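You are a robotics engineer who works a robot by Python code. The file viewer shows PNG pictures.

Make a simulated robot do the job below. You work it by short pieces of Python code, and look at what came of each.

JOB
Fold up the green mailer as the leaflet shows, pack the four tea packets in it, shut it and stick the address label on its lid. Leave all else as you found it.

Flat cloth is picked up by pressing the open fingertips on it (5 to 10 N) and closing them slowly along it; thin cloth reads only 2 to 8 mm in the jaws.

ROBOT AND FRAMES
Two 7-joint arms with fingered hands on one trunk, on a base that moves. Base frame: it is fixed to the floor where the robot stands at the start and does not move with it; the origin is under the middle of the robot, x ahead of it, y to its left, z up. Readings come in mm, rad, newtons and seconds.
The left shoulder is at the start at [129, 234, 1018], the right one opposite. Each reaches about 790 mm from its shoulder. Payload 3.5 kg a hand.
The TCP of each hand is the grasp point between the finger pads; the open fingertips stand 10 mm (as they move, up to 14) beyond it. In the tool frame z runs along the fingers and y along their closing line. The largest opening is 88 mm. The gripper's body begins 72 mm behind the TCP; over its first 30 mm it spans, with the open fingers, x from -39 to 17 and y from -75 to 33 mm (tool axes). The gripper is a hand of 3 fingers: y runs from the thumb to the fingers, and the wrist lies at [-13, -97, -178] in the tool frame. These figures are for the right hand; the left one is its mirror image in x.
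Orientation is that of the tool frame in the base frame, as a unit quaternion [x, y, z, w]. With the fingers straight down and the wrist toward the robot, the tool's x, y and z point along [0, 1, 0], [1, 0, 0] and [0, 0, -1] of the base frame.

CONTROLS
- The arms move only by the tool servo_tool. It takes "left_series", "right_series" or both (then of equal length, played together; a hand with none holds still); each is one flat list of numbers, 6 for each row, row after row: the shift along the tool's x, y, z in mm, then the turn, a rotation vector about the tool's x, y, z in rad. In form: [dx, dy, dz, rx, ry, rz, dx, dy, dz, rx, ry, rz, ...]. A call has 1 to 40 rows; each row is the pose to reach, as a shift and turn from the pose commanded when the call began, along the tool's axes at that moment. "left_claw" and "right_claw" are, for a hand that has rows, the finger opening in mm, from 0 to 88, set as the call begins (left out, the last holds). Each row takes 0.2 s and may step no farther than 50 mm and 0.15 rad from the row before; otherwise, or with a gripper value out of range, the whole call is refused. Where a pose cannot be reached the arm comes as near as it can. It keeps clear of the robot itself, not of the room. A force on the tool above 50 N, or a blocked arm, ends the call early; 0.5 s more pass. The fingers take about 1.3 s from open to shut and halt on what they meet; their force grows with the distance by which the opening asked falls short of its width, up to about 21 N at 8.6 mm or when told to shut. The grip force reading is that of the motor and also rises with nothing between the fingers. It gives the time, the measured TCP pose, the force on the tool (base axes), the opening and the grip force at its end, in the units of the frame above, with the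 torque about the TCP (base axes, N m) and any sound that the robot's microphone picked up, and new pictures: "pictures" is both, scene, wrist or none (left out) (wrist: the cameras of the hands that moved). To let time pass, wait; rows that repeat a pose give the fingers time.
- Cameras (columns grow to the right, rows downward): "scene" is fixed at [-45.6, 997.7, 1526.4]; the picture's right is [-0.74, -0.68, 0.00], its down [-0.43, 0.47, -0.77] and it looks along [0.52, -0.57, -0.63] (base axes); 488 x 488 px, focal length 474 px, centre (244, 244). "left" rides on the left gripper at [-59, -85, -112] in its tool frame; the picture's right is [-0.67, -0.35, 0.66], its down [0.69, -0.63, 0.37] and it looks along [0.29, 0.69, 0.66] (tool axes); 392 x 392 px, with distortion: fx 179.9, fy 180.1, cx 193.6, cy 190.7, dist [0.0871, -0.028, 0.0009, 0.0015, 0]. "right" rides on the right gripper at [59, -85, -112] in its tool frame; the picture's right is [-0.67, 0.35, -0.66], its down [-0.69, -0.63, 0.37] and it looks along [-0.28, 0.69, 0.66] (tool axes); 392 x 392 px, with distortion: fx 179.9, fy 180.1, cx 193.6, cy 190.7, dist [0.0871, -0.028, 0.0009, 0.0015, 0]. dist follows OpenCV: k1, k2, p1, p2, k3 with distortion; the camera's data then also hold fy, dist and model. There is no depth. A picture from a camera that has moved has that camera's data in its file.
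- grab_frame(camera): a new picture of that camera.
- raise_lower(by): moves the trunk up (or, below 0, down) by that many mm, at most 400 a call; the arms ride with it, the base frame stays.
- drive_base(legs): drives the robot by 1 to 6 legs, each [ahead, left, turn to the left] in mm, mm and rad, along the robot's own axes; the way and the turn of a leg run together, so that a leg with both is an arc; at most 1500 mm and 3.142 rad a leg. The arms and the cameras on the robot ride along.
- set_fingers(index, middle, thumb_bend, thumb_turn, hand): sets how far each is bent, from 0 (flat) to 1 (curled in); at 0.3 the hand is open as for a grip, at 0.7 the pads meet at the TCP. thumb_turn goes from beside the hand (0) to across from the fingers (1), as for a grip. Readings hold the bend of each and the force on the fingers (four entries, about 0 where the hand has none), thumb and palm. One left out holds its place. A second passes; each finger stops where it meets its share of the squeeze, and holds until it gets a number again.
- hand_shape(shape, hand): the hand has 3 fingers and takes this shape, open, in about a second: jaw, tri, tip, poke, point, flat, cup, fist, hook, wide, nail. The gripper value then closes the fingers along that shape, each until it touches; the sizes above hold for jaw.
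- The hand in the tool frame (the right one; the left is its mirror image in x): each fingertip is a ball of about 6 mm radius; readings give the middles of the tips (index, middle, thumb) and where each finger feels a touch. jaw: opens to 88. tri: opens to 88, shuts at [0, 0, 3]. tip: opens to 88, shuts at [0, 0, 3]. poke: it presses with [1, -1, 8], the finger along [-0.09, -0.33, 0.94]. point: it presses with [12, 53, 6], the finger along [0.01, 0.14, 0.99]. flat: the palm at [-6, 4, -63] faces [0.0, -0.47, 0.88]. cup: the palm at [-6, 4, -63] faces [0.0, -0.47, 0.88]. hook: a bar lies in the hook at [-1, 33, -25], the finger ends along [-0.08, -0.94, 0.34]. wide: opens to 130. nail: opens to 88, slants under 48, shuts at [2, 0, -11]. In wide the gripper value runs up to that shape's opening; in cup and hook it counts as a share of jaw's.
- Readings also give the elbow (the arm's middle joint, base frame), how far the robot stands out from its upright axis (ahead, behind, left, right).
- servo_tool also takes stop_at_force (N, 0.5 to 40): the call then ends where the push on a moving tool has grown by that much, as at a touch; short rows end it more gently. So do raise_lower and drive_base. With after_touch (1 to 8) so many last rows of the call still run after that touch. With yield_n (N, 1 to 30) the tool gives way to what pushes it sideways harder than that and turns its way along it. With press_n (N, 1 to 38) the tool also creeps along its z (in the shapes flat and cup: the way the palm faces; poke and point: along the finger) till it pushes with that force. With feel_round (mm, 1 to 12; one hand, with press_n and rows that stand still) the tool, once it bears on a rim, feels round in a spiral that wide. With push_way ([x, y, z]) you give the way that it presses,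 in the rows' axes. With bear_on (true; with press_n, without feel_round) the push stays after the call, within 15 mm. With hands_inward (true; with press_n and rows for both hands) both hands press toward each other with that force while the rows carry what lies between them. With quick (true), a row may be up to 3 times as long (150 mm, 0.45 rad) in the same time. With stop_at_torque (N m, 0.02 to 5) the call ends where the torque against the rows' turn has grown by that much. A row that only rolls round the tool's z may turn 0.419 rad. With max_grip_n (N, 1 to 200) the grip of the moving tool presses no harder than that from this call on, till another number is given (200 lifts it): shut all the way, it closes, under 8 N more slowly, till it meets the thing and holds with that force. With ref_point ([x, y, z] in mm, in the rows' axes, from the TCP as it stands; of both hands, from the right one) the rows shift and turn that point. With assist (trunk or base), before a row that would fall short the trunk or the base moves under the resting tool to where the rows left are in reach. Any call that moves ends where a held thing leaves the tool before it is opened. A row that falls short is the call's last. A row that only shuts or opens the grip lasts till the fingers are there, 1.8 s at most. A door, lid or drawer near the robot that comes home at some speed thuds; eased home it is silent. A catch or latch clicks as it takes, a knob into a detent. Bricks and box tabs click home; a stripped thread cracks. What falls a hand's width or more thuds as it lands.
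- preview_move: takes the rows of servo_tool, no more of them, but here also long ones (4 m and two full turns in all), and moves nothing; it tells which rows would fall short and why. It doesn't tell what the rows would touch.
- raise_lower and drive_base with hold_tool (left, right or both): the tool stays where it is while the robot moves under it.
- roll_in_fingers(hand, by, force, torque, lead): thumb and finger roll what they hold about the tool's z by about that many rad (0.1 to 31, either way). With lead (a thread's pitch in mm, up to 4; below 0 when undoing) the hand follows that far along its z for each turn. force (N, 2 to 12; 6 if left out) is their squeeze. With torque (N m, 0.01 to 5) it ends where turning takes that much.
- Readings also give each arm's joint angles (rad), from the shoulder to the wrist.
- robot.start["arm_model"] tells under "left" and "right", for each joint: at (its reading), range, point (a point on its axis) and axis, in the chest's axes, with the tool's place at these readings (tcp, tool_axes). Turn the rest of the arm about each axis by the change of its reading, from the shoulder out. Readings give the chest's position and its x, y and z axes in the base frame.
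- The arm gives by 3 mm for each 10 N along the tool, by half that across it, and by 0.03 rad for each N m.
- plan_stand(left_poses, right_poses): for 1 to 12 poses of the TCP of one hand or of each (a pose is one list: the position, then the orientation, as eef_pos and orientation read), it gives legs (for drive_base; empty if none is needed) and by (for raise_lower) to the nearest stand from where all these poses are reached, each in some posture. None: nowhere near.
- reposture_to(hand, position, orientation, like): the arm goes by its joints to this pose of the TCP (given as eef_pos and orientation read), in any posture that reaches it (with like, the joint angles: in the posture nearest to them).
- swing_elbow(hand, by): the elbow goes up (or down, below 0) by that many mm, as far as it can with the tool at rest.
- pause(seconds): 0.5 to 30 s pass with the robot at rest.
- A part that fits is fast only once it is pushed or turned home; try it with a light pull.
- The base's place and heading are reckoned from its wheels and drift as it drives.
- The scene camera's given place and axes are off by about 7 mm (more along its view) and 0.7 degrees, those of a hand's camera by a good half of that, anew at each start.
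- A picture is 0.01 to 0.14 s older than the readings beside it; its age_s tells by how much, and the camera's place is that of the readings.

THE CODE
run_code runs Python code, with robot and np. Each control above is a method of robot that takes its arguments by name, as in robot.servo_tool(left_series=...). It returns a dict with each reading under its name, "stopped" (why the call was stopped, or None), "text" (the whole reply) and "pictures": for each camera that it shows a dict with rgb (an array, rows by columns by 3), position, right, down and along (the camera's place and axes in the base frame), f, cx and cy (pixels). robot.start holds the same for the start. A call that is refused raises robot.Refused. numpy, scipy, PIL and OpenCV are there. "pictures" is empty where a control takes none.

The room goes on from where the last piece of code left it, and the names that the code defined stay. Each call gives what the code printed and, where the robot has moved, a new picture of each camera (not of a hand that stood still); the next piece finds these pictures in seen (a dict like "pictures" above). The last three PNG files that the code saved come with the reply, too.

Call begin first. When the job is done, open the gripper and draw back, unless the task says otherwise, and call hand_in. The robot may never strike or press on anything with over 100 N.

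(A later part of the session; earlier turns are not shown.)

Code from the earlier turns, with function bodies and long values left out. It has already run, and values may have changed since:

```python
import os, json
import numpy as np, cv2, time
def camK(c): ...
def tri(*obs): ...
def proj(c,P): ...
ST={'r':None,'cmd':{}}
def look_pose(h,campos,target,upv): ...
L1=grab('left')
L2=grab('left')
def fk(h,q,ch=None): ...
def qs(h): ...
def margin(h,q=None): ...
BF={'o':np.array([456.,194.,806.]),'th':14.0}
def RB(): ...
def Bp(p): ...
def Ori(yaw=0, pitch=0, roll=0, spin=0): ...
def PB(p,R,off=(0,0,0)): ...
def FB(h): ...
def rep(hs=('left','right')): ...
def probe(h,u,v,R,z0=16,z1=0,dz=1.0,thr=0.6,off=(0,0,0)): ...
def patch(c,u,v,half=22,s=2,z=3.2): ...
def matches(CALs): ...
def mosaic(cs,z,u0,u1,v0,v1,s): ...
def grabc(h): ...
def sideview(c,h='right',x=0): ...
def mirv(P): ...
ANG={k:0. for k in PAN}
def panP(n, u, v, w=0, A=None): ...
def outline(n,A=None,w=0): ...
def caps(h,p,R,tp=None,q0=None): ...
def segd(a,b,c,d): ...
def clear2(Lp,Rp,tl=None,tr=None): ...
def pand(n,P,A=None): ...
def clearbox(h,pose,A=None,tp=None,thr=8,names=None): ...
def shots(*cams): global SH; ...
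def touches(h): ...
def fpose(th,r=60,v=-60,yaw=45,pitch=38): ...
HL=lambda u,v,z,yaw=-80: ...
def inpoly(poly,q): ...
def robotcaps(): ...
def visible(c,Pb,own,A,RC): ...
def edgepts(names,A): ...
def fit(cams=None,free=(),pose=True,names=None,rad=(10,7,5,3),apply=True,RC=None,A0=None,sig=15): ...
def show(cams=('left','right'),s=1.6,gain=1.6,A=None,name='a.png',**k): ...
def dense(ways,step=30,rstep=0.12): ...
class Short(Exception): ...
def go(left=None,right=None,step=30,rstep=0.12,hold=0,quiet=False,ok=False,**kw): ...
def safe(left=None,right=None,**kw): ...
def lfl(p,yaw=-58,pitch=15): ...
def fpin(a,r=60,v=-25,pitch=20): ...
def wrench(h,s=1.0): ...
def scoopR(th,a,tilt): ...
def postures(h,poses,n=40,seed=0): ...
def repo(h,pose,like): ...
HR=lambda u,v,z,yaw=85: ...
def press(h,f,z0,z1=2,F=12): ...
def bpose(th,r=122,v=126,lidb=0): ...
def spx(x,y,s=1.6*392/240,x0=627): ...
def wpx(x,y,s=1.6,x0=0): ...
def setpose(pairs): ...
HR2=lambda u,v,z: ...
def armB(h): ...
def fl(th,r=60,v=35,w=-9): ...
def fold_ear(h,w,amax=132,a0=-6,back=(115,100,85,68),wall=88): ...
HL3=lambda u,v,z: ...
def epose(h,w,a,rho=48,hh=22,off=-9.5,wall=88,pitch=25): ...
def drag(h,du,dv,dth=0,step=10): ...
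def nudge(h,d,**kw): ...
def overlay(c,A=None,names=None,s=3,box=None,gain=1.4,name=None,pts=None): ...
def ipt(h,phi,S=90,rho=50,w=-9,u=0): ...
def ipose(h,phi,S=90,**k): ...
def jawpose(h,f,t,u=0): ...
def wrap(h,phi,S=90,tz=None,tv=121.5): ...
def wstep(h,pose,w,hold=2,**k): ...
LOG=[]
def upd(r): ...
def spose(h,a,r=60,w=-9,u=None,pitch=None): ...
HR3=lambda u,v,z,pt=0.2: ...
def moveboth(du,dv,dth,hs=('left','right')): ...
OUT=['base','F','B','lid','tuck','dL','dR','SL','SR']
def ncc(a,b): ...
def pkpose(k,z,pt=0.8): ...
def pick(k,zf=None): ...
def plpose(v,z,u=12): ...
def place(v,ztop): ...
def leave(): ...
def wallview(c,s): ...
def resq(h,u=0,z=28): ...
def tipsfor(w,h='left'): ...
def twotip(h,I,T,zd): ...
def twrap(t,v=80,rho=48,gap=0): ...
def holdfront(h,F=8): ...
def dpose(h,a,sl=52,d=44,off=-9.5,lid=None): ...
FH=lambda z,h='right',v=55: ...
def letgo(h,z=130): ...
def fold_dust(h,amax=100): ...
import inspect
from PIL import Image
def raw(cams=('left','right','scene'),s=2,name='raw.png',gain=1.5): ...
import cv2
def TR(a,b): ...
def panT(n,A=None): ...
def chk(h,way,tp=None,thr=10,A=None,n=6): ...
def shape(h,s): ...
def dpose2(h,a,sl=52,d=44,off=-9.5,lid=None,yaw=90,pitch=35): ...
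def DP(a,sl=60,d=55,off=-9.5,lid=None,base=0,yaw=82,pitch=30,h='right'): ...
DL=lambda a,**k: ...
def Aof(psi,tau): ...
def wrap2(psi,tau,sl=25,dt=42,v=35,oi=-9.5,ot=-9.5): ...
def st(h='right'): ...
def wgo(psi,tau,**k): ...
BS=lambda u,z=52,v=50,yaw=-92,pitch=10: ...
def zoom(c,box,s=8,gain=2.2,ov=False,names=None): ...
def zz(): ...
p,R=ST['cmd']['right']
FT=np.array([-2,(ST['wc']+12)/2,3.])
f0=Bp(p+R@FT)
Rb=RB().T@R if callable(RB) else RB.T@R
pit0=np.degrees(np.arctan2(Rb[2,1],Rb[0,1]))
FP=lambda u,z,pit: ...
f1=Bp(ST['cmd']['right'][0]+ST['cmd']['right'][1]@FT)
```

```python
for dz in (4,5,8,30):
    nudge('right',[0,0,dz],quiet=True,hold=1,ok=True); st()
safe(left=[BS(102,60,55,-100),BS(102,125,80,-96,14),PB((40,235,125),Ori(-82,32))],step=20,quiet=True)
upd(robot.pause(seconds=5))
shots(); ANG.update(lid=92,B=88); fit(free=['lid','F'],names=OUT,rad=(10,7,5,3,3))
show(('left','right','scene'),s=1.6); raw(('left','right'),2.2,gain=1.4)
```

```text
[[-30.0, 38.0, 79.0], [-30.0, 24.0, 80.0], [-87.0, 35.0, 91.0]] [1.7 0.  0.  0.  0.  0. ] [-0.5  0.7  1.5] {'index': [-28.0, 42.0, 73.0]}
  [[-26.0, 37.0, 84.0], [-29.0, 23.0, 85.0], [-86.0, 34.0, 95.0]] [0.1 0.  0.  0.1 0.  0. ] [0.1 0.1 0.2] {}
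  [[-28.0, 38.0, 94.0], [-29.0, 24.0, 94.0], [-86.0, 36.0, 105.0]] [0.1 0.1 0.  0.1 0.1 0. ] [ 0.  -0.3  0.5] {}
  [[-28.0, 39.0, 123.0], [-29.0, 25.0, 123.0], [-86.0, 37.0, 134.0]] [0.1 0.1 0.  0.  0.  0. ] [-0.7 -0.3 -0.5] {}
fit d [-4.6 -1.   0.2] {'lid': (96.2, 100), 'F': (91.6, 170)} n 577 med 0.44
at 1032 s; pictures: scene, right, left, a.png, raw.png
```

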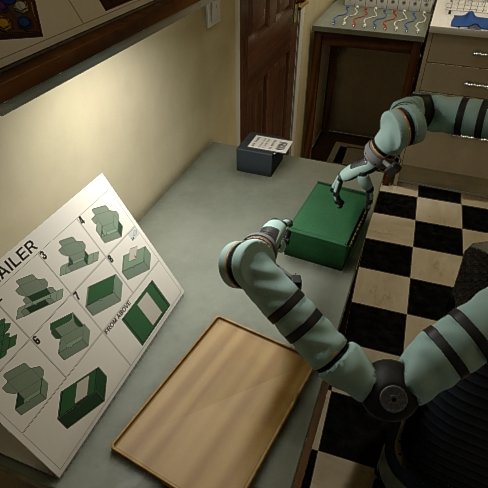

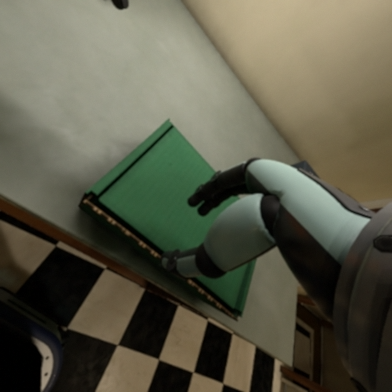

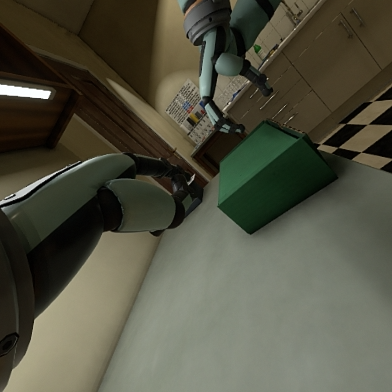

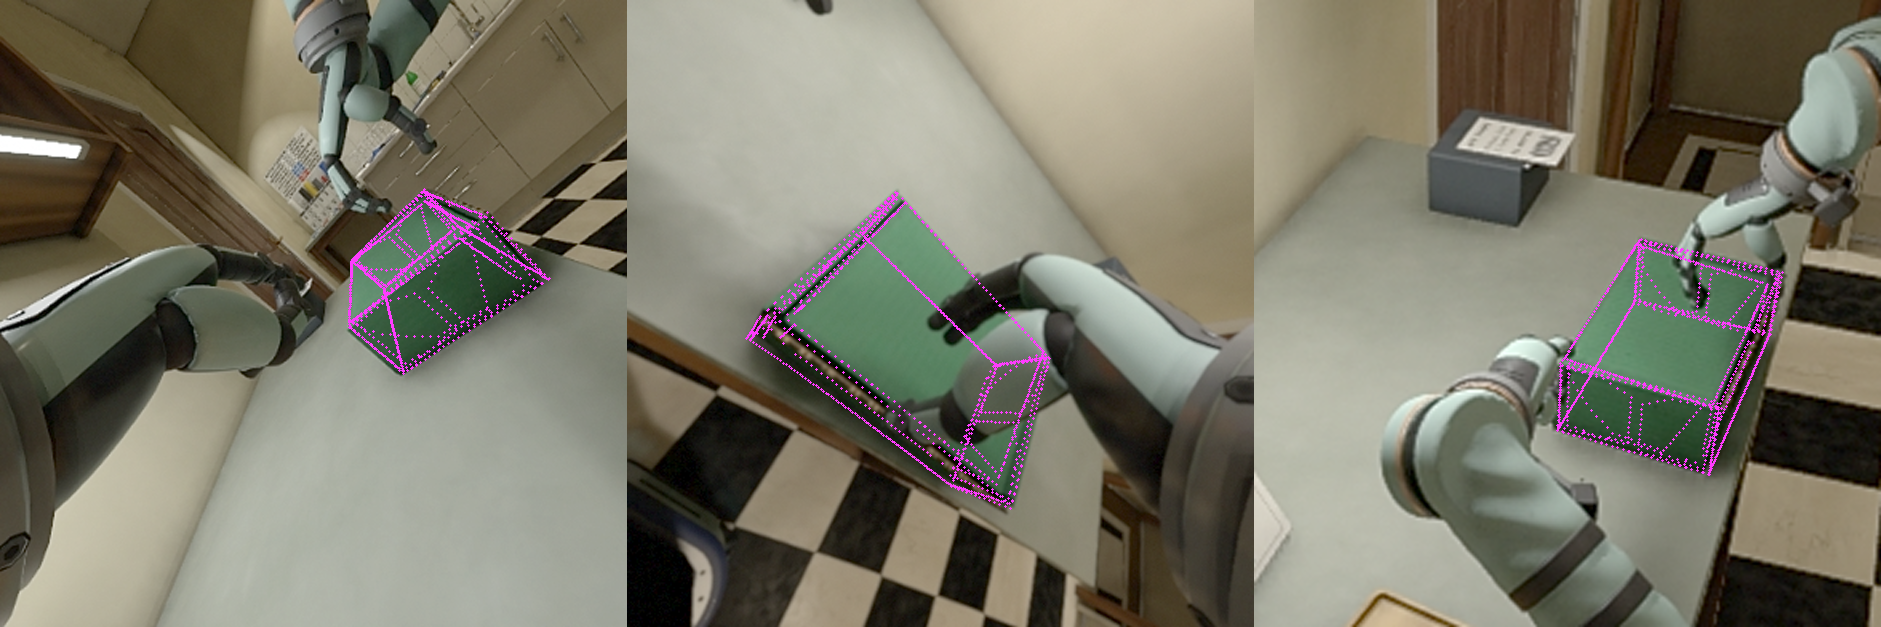

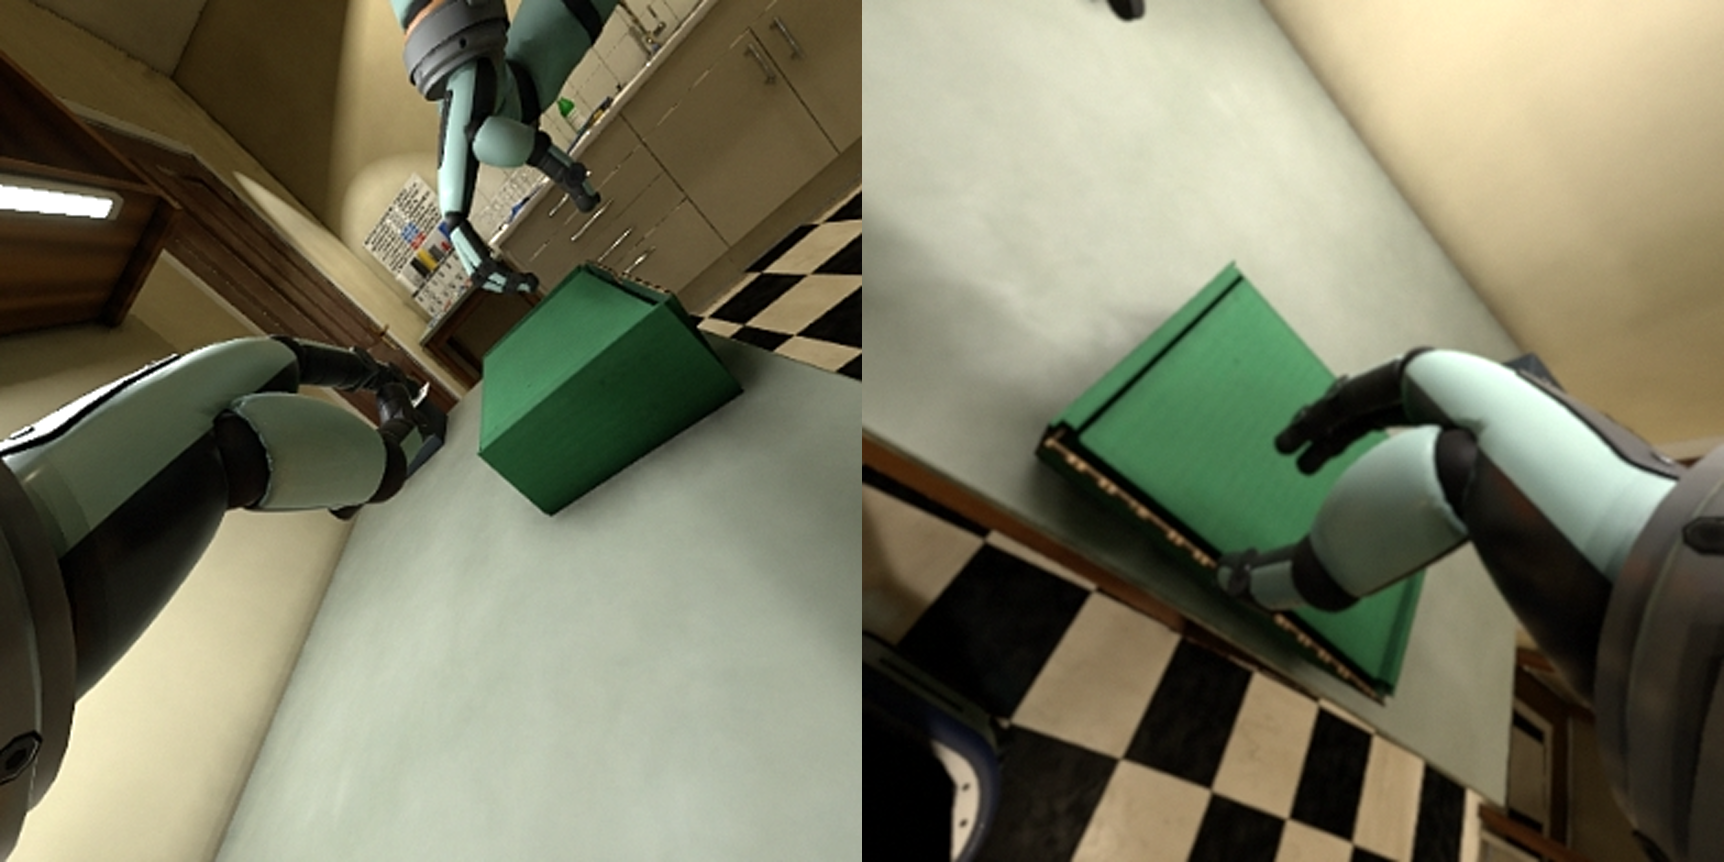

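```python
print(sorted(os.listdir('.')))
ims=[]
for n in ('L0','L1','L2','L3','L4'):
    c=globals()[n]; print(n,type(c), np.round(c['position']) if isinstance(c,dict) else None)
    if isinstance(c,dict): ims.append(c['rgb'])
Image.fromarray(np.hstack(ims)).save('z.png')
```

```text
['.link', '.mark', '.new', '.shown', 'a.png', 'b.png', 'c.png', 'l.png', 'lib1.py', 'lib2.py', 'lib3.py', 'lib4.py', 'lib5.py', 'lib6.py', 'now.json', 'pics', 'printed.txt', 'raw.png', 's.png', 'z.png', 'z2.png']
L0 <class 'dict'> [ 367.  207. 1179.]
L1 <class 'dict'> [ 292.  713. 1141.]
L2 <class 'dict'> [ 302.  681. 1141.]
L3 <class 'dict'> [ 313.  292. 1152.]
L4 <class 'dict'> [ 244.  586. 1163.]
at 1032 s; pictures: z.png
```

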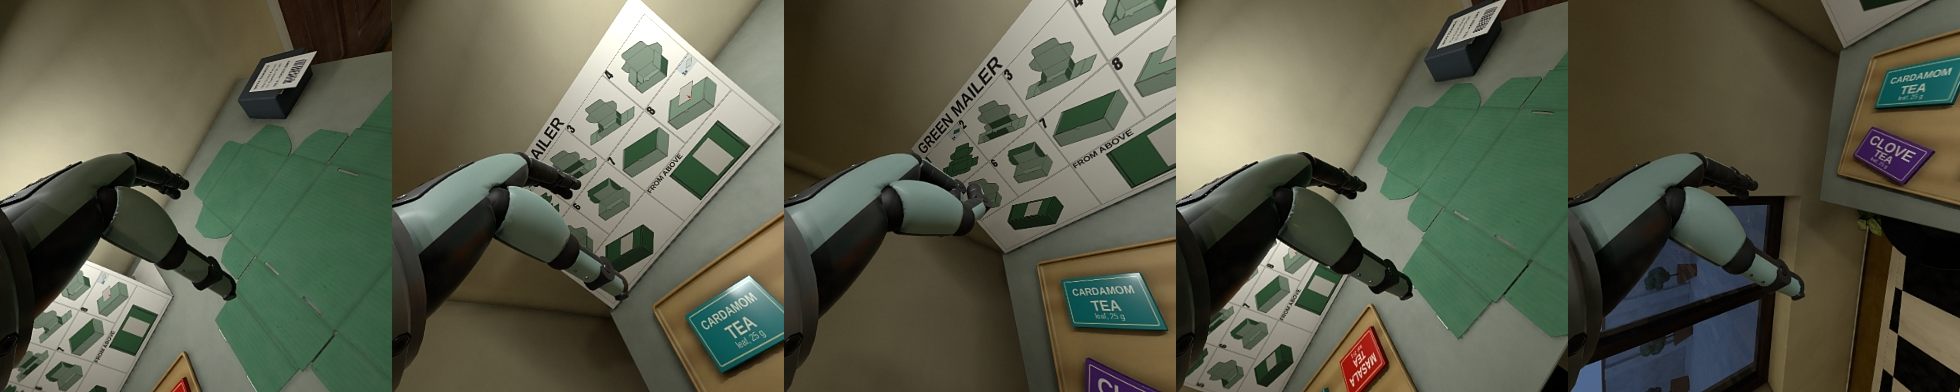

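```python
def undist(c):
    K,D=camK(c); return cv2.undistort(np.ascontiguousarray(c['rgb']),K,D)
a=cv2.resize(undist(L1),None,fx=4,fy=4,interpolation=cv2.INTER_CUBIC)[0:1300,600:1568]
b=cv2.resize(undist(L2),None,fx=4,fy=4,interpolation=cv2.INTER_CUBIC)[0:1300,700:1568]
Image.fromarray(np.clip(np.hstack([a,b])*1.2,0,255).astype(np.uint8)).save('z.png')
```

```text
at 1032 s; pictures: z.png
```

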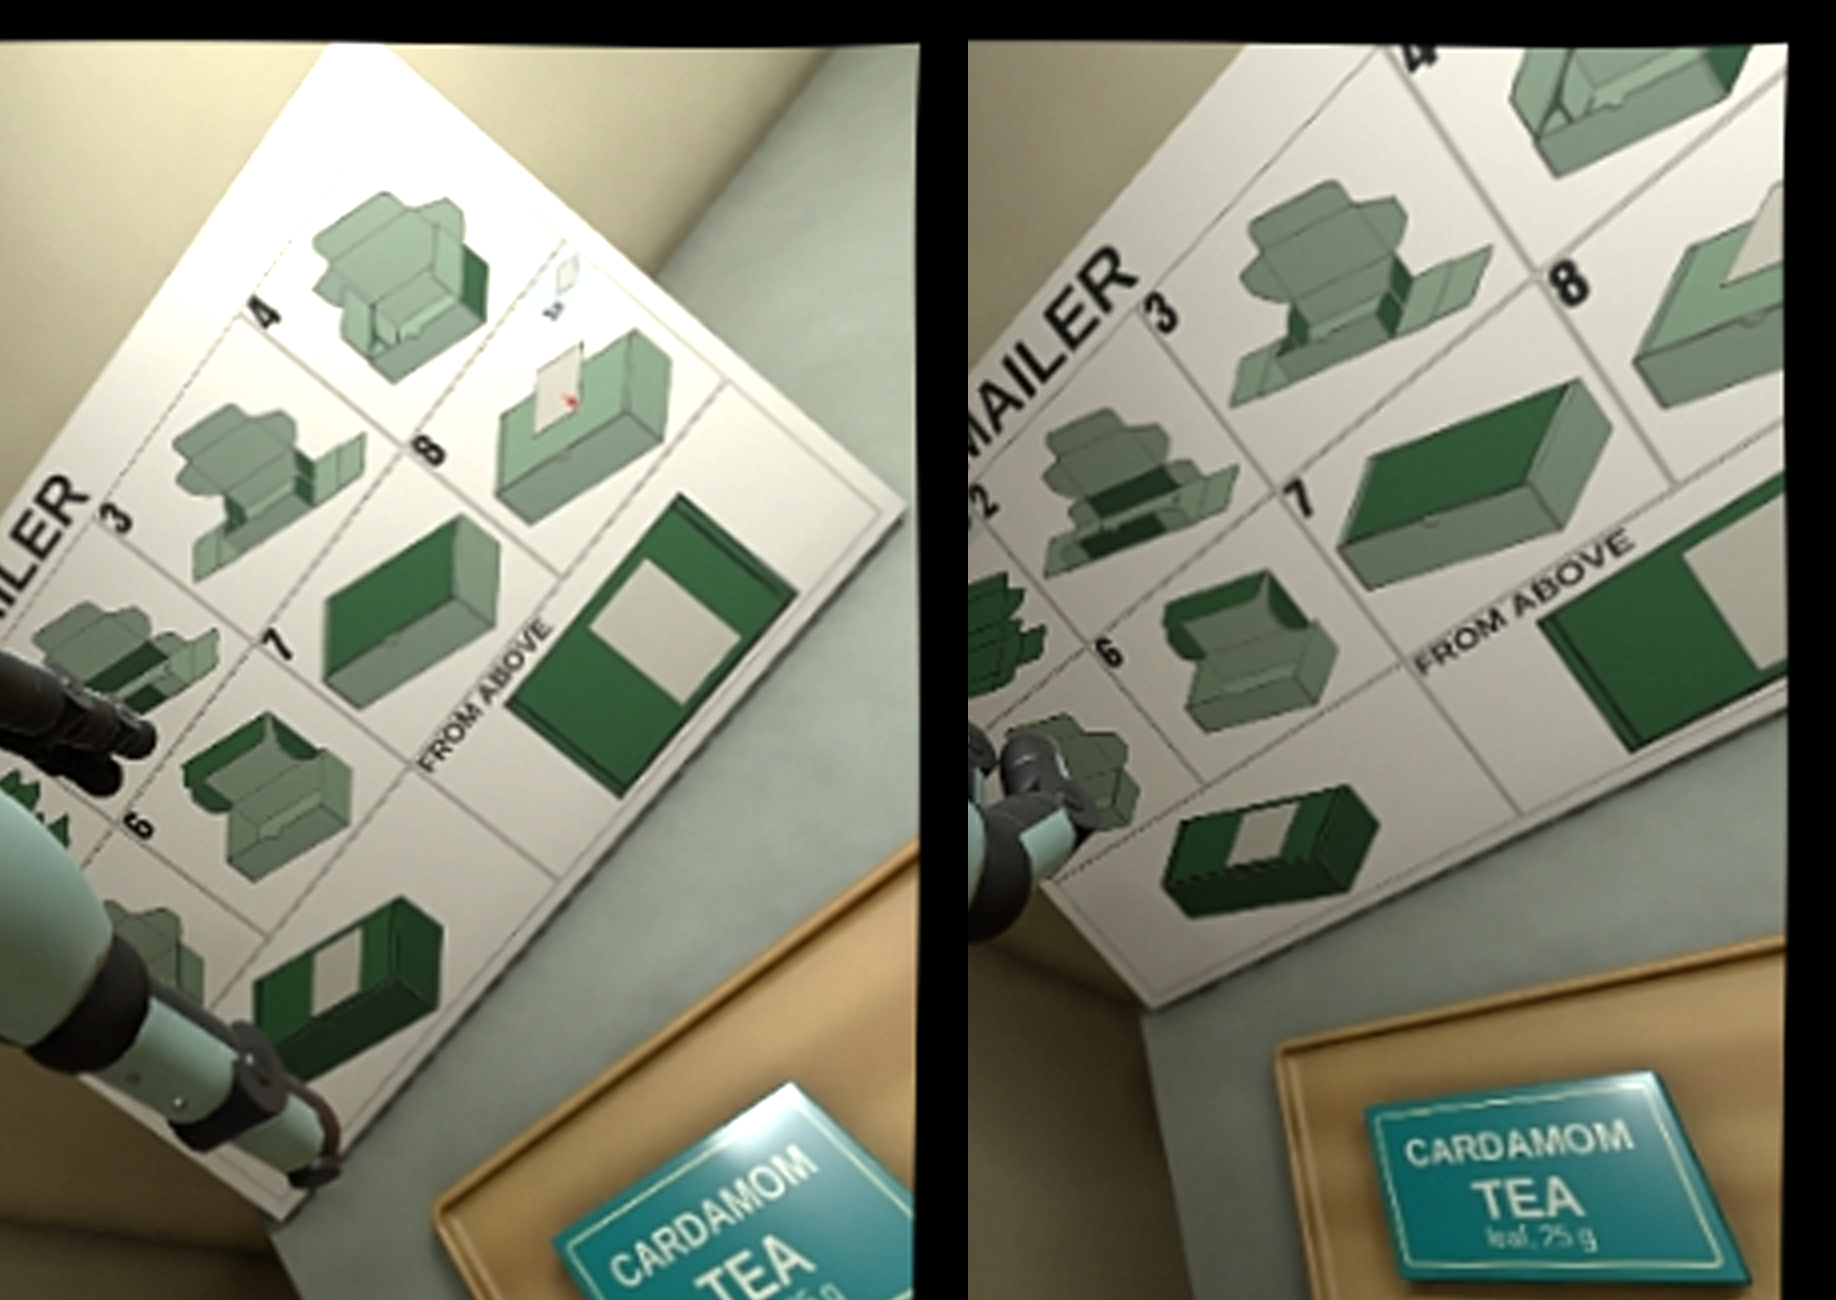

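```python
H=cv2.getPerspectiveTransform(np.float32([[503,705],[681,493],[798,594],[622,799]]),np.float32([[73,116],[73,-116],[-73,-116],[-73,116]]))
lc=cv2.perspectiveTransform(np.float32([[[589,627],[647,558],[741,637],[683,706]]]),H)[0]; print(lc.round(1),lc.mean(0))
print(BF); print(Bp(np.array([[677,40.6,882],[788,77.7,878],[700,-35,882],[706.6,67.5,800]])).round())
for h in ('left','right'): print(h,qs(h),Bp(np.array(fk(h,qs(h))[2]))[[0,1,3,5]].round().tolist())
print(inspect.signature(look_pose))
```

```text
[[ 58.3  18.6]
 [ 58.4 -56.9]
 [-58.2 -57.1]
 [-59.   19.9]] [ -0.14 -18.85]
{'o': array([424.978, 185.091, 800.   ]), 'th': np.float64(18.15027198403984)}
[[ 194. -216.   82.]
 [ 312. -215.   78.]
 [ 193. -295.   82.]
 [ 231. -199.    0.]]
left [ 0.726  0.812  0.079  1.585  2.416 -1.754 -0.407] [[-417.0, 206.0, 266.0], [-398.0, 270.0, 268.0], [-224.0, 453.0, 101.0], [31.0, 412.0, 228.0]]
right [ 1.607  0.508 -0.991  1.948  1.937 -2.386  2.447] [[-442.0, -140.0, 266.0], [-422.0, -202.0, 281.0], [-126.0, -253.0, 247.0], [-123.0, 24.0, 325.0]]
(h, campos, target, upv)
at 1032 s; pictures: none, as the robot has not moved
```

```python
ANG.update(lid=95,B=88,F=88,tuck=85,dL=89,dR=89)
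w=[PB((-40,-60,170),Ori(5,5)),PB((40,-220,180),Ori(5,30)),PB((120,-255,150),Ori(0,45))]
chk('right',w); safe(right=w,step=25,hold=2); print(armB('right'))
shots(); V1=dict(SH); raw(('right','left'),2.4,gain=1.3)
```

```text
right box {} jm 0.20 ik 0.0 n 20
R [ 118.2 -256.5  148.8] err [-1.8 -1.5 -1.2] 0.004 F [ 0.4 -0.3 -0.2] w 46.7 ff [0.1, 0.1, 0.0, 0.0, 0.0, 0.0] jm 0.50 tips [[141.0, -252.0, 167.0], [141.0, -266.0, 166.0], [99.0, -256.0, 126.0]]
(array([-299., -407.,   83.]), array([ -79., -269.,  208.]))
at 1036 s; pictures: scene, right, raw.png
```

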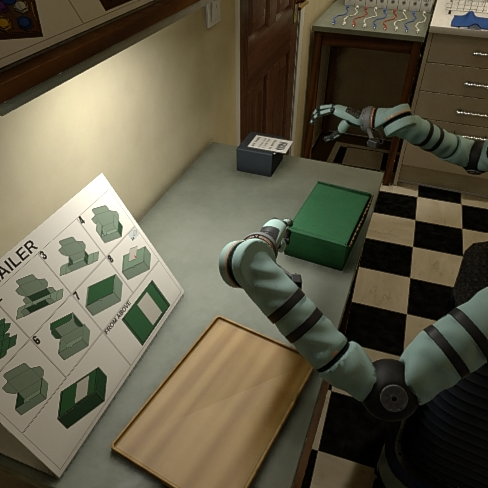

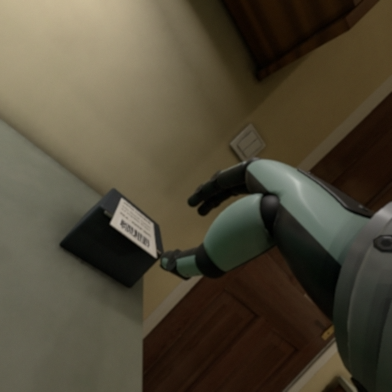

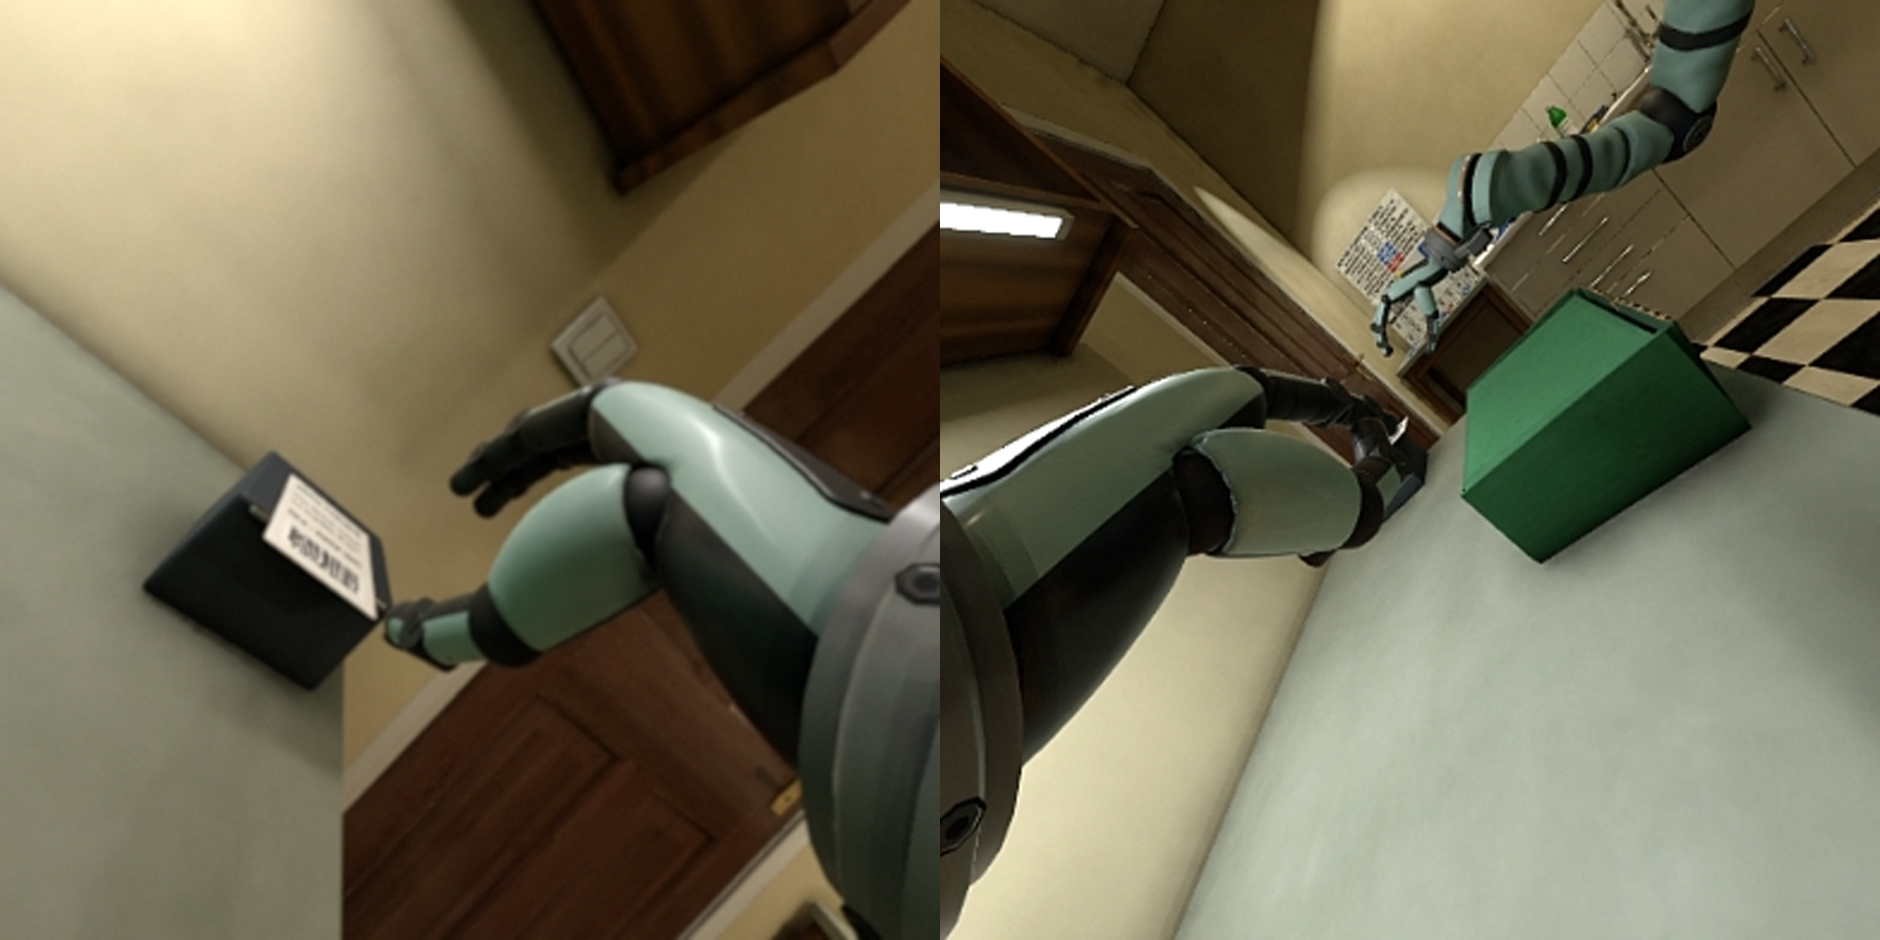

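```python
VS=[V1['right']]
for ps in (PB((200,-215,150),Ori(-22,32)),PB((205,-290,150),Ori(0,25)),PB((165,-262,105),Ori(0,55))):
    safe(right=ps,step=20,hold=2,quiet=True); VS.append(grabc('right'))
ims=[cv2.resize(np.clip(c['rgb'][110:350,0:240]*1.7,0,255).astype(np.uint8),None,fx=4,fy=4,interpolation=cv2.INTER_CUBIC) for c in VS]
Image.fromarray(np.vstack([np.hstack(ims[:2]),np.hstack(ims[2:])])).save('z.png'); print(armB('right'))
```

```text
(array([-302., -336.,   26.]), array([ -40., -277.,  129.]))
at 1042 s; pictures: scene, right, z.png
```

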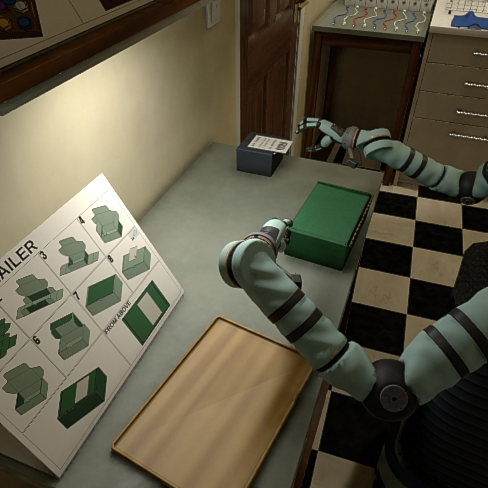

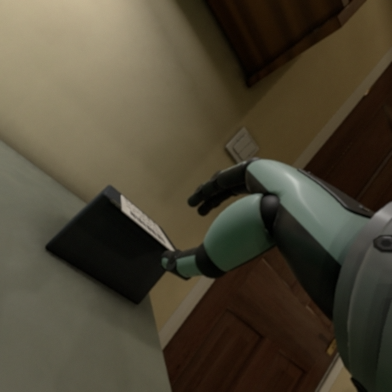

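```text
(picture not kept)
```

```python
def px(i,x,y): return (VS[i],((x-960*(i%2)+.5)/4-.5,(y-960*(i//2)+.5)/4-.5+110))
OB={'FL':[px(0,440,456),px(1,1475,659),px(2,241,1408),px(3,1446,1361)],
'FR':[px(0,627,593),px(1,1686,700),px(2,540,1595)],
'BL':[px(0,487,351),px(1,1453,343),px(2,462,1205),px(3,1443,1299)],
'BR':[px(0,615,455),px(1,1606,422),px(2,629,1340)],
'barL':[px(0,417,413),px(1,1422,565),px(2,260,1325)],
'dispFL':[px(0,403,385),px(1,1397,525),px(2,248,1277),px(3,1383,1293)],
'dispFLb':[px(0,239,540),px(1,1207,686),px(2,103,1438),px(3,1143,1510)],
'dispFRb':[px(0,519,711),px(1,1547,727),px(2,468,1650),px(3,1510,1738)],
'dispBL':[px(0,455,314),px(1,1397,277),px(2,438,1146),px(3,1398,1262)]}
LB={}
for k,o in OB.items():
    p,e=tri(*o); LB[k]=p; print(k,Bp(p).round(1),e)
```

```text
FL [ 200.2 -217.5   75.5] [1.1, 0.2, 0.1, 1.2]
FR [ 204.6 -293.4   76.3] [0.7, 0.2, 0.7]
BL [ 315.  -210.6   76. ] [1.3, 0.3, 0.2, 1.3]
BR [ 322.5 -287.5   75.6] [0.7, 0.8, 0.1]
barL [ 223.6 -204.8   72.3] [0.8, 0.1, 0.7]
dispFL [ 230.7 -196.    74.2] [1.2, 0.1, 0.5, 1.7]
dispFLb [ 233.1 -195.6    2.3] [1.0, 0.2, 0.2, 1.0]
dispFRb [ 240.2 -311.8    1.7] [1.5, 0.3, 0.2, 1.3]
dispBL [ 338.6 -189.4   73.6] [0.8, 0.2, 0.7, 1.3]
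at 1042 s; pictures: none, as the robot has not moved
```

```python
upd(robot.swing_elbow(hand='right',by=70)); print(armB('right'),margin('right',qs('right')).round(2))
c=[Bp(LB[k]) for k in ('FL','FR','BL','BR')]
LF=(c[0]+c[1])/2; LF[2]=76; LY=3.4; LD=np.array([np.cos(np.radians(LY)),np.sin(np.radians(LY)),0])
PC=np.array([-1.,0,3.])   # pinch centre in the tool frame
GP=lambda s,dz=0,pit=62: PB(LF+LD*s+[0,0,dz],Ori(LY,pit),PC)
for pit in (58,62,66,70):
    ps=GP(11,0,pit); C,q,e=caps('right',*ps,tipsfor(20,'right'),qs('right')); pts=Bp(np.array(fk('right',q)[2]))
    el,wr=pts[3],pts[5]; t=(-70-wr[0])/(el[0]-wr[0])
    print(pit,{n:round(min(Bp(a)[2],Bp(b)[2])-r) for n,a,b,r in C},'el',el.round(),'wr',wr.round(),'edge z',(wr+t*(el-wr))[2].round(),margin('right',q).min().round(2),round(e,1))
```

```text
(array([-291., -412.,   95.]), array([ -40., -277.,  129.])) [1.86 1.25 2.11 0.76 2.63 2.18 1.51]
58 {'wrist': 52, 'cam': 37, 'brk': 51, 'palm': 79, 'thenar': 67, 'thumb': 56, 'index': 82, 'middle': 82, 'fore': 31} el [-263. -367.   73.] wr [  10. -279.   90.] edge z 85.0 1.07 0.0
62 {'wrist': 38, 'cam': 26, 'brk': 40, 'palm': 71, 'thenar': 63, 'thumb': 56, 'index': 82, 'middle': 82, 'fore': 4} el [-271. -336.   46.] wr [   9. -279.   75.] edge z 67.0 0.93 0.0
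66 {'wrist': 23, 'cam': 15, 'brk': 30, 'palm': 64, 'thenar': 59, 'thumb': 55, 'index': 83, 'middle': 83, 'fore': 19} el [-258. -380.   89.] wr [  10. -279.   61.] edge z 69.0 0.72 0.0
70 {'wrist': 9, 'cam': 5, 'brk': 19, 'palm': 56, 'thenar': 55, 'thumb': 54, 'index': 83, 'middle': 83, 'fore': 5} el [-250. -385.  102.] wr [  11. -278.   47.] edge z 64.0 0.47 0.0
at 1043 s; pictures: scene
```

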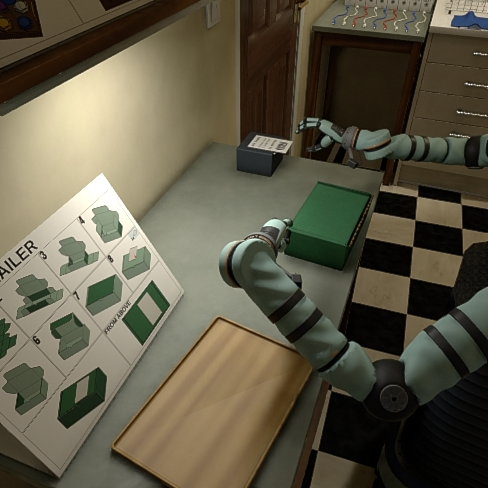

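```python
safe(left=PB((120,170,150),Ori(-62,32)),step=25,quiet=True)
safe(right=[GP(-35,15,58),GP(-22,0)],right_claw=24,step=15,hold=3,quiet=True); st(); print(armB('right'))
shots()
def lblshow(P=None,bxs=None,name='z.png'):
    P=np.array([LB[k] for k in ('FL','FR','BR','BL')]) if P is None else P
    ims=[]
    for c in ('left','right','scene'):
        uv=proj(SH[c],P); m=np.clip(uv.mean(0),0,392); hw={'left':80,'right':140,'scene':50}[c]; N=SH[c]['rgb'].shape[0]
        x0=int(np.clip(m[0]-hw,0,N-2*hw)); y0=int(np.clip(m[1]-hw,0,N-2*hw)); s=640/(2*hw)
        im=cv2.resize(np.clip(SH[c]['rgb'][y0:y0+2*hw,x0:x0+2*hw]*1.4,0,255).astype(np.uint8),(640,640),interpolation=cv2.INTER_CUBIC)
        for x,y in (uv-[x0,y0]+.5)*s-.5:
            if abs(x)<2000 and abs(y)<2000: cv2.circle(im,(int(round(x)),int(round(y))),4,(255,0,255),1)
        ims.append(im)
    Image.fromarray(np.hstack(ims)).save(name)
lblshow()
```

```text
[[188.0, -252.0, 91.0], [189.0, -265.0, 91.0], [170.0, -258.0, 60.0]] [0.1 0.  0.  0.  0.1 0. ] [-0.2  0.2  0. ] {}
(array([-299., -370.,   49.]), array([ -27., -283.,   79.]))
at 1047 s; pictures: scene, right, left, z.png
```

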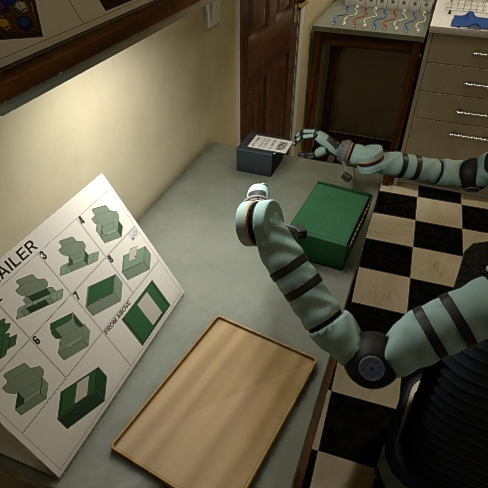

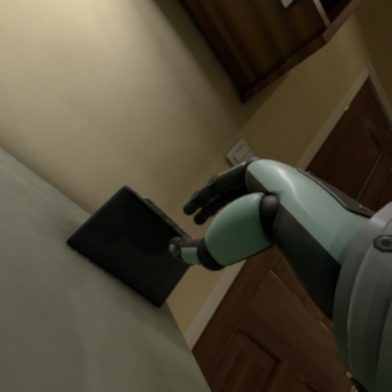

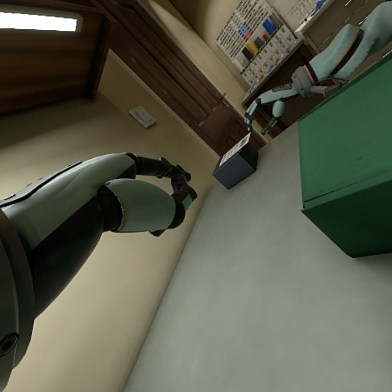

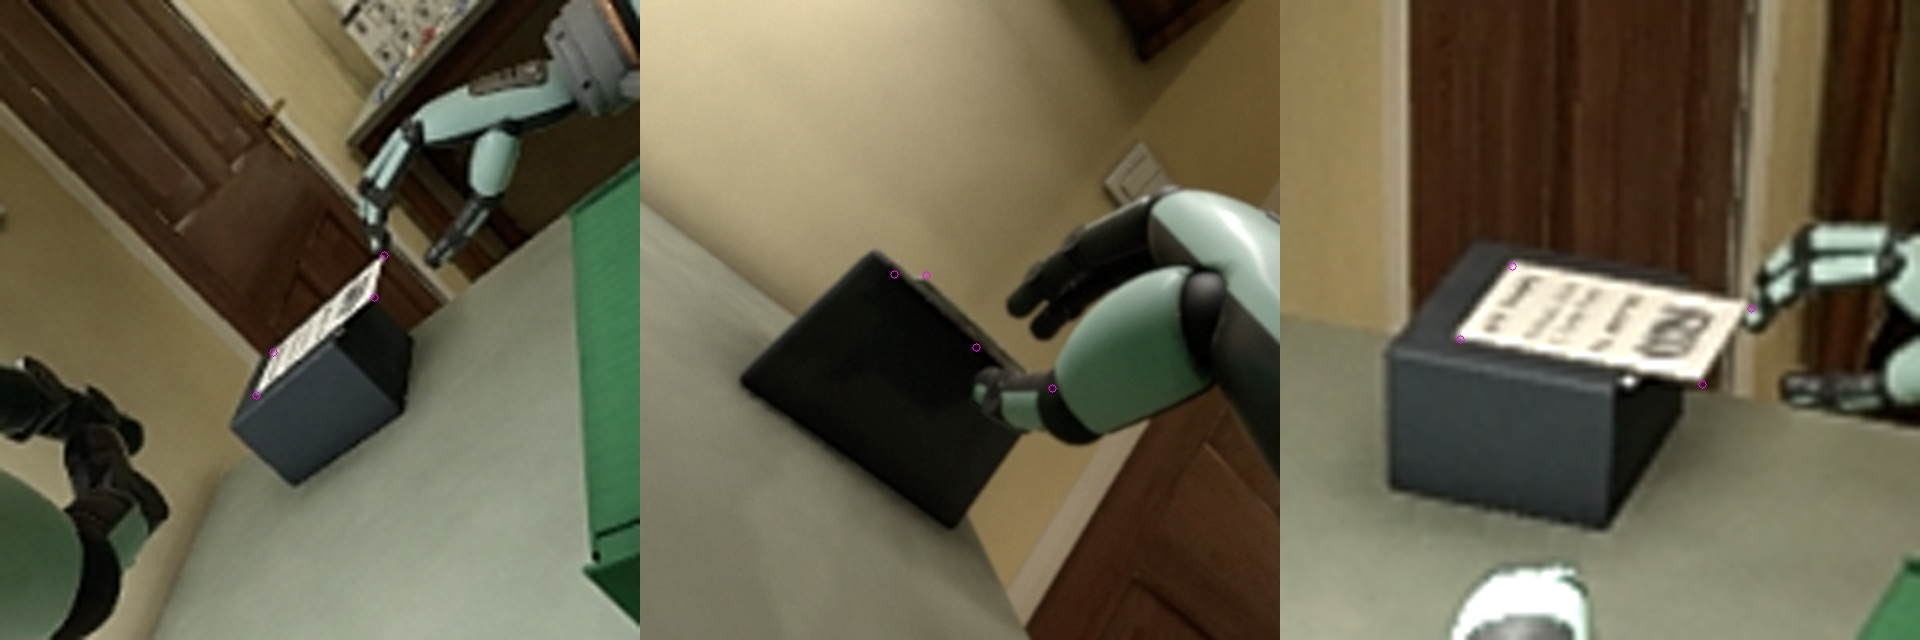

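```python
safe(right=GP(13),step=8,hold=2,quiet=True,stop_at_force=4); st(); print(armB('right'))
shots(); lblshow(name='z2.png')
go(right=GP(13),right_claw=0,max_grip_n=7,hold=10,quiet=True,ok=True); st(); rep(['right'])
shots(); lblshow()
```

```text
[[220.0, -250.0, 91.0], [222.0, -264.0, 91.0], [202.0, -256.0, 60.0]] [0.  0.  0.1 0.  0.1 0.1] [0.4 0.2 0. ] {}
(array([-270., -349.,   53.]), array([   7., -279.,   79.]))
  [[215.0, -250.0, 80.0], [217.0, -262.0, 81.0], [210.0, -253.0, 70.0]] [2.8 7.1 0.1 0.  6.2 0. ] [0.4 0.8 3.7] {'index': [215.0, -250.0, 76.0], 'middle': [219.0, -262.0, 75.0], 'thumb': [206.0, -253.0, 75.0]}
R [ 211.1 -254.3   77.4] err [-1.5 -0.5 -0. ] 0.004 F [0.4 0.8 3.7] w 1.0 ff [2.8, 7.1, 0.1, 0.0, 6.2, 0.0] jm 0.97 tips [[215.0, -250.0, 80.0], [217.0, -262.0, 81.0], [210.0, -253.0, 70.0]]
at 1052 s; pictures: scene, right, z2.png, z.png
```

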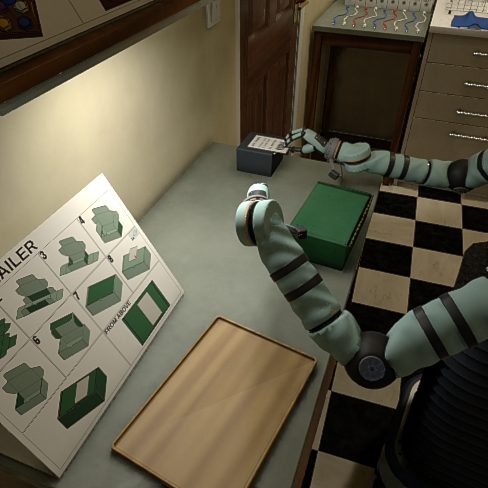

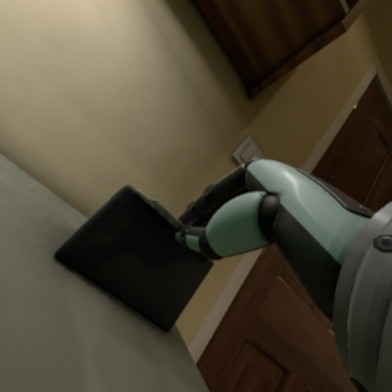

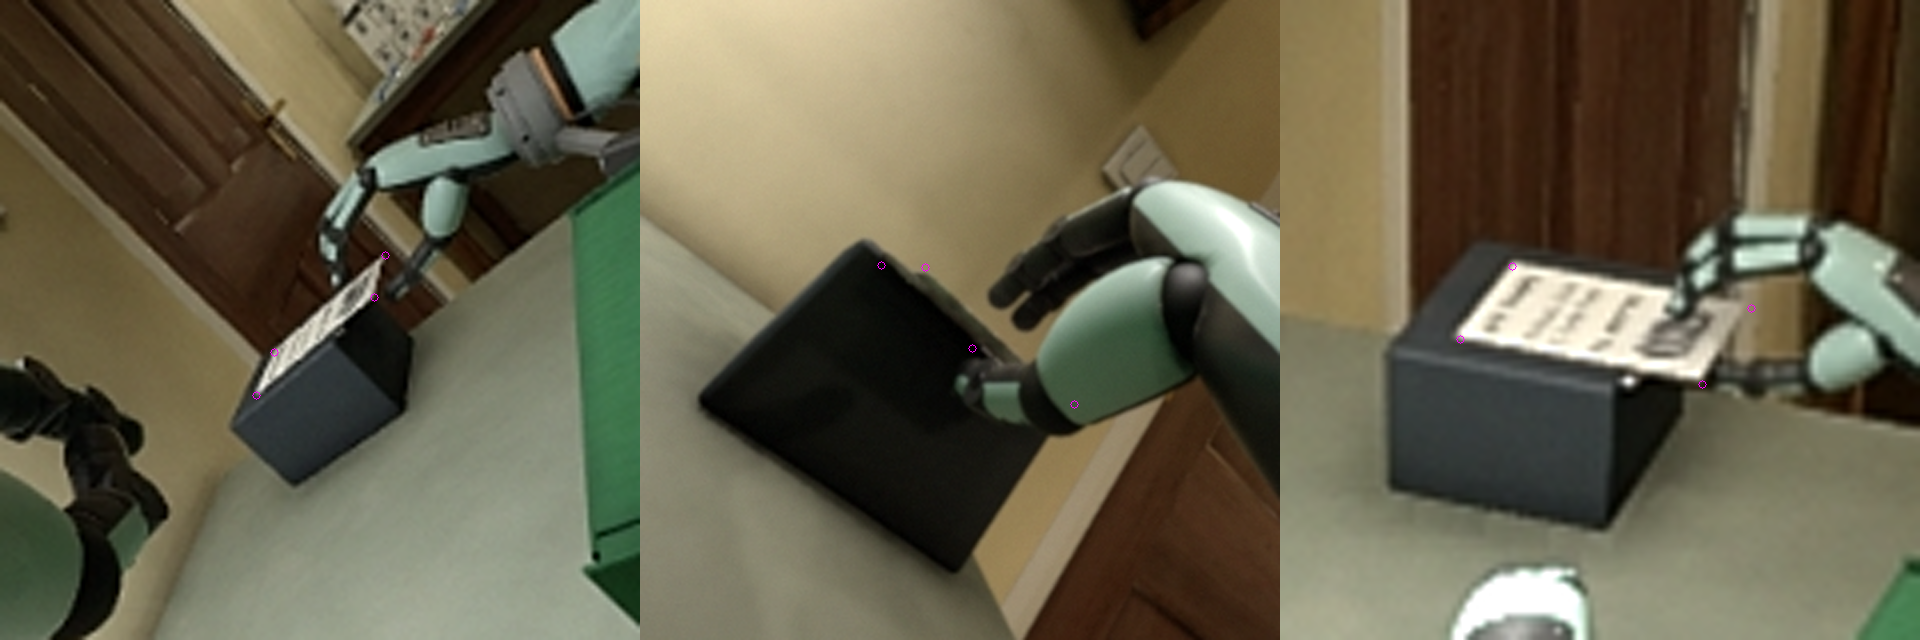

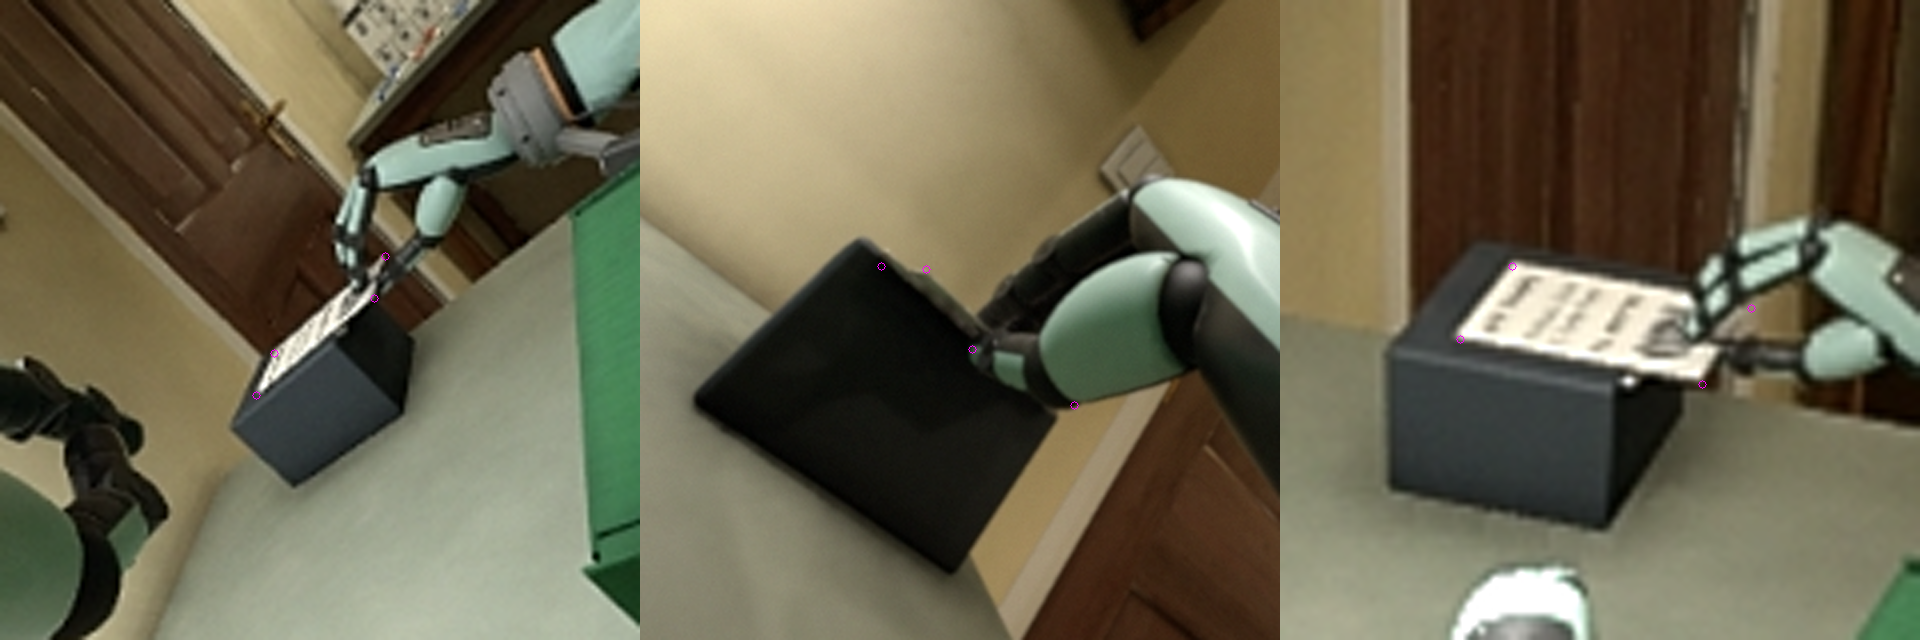

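```python
go(right=GP(13),right_claw=14,hold=5,quiet=True,ok=True); st()
safe(right=GP(17.5,0.5,64),step=4,hold=2,quiet=True,stop_at_force=3,ok=True); st()
go(right=ST['cmd']['right'],right_claw=0,max_grip_n=8,hold=9,quiet=True,ok=True); st(); rep(['right']); print(armB('right'))
shots(); lblshow()
```

```text
[[219.0, -250.0, 87.0], [220.0, -265.0, 87.0], [207.0, -256.0, 64.0]] [0.1 0.  0.  0.  0.  0.1] [0.2 0.8 0.4] {}
  [[223.0, -250.0, 87.0], [224.0, -265.0, 87.0], [212.0, -256.0, 64.0]] [0.  0.1 0.1 0.  0.  0. ] [-0.4  1.   0.4] {}
  [[219.0, -248.0, 82.0], [219.0, -263.0, 81.0], [214.0, -253.0, 72.0]] [4.  5.1 0.  0.1 6.7 0. ] [-0.   0.2  2.2] {'index': [218.0, -249.0, 78.0], 'middle': [224.0, -264.0, 78.0], 'thumb': [208.0, -254.0, 77.0]}
R [ 214.3 -253.9   78.5] err [-2.8 -0.3  0.7] 0.007 F [-0.   0.2  2.2] w 1.1 ff [4.0, 5.1, 0.0, 0.1, 6.7, 0.0] jm 0.87 tips [[219.0, -248.0, 82.0], [219.0, -263.0, 81.0], [214.0, -253.0, 72.0]]
(array([-270., -324.,   40.]), array([  12., -279.,   72.]))
at 1058 s; pictures: scene, right, z.png
```

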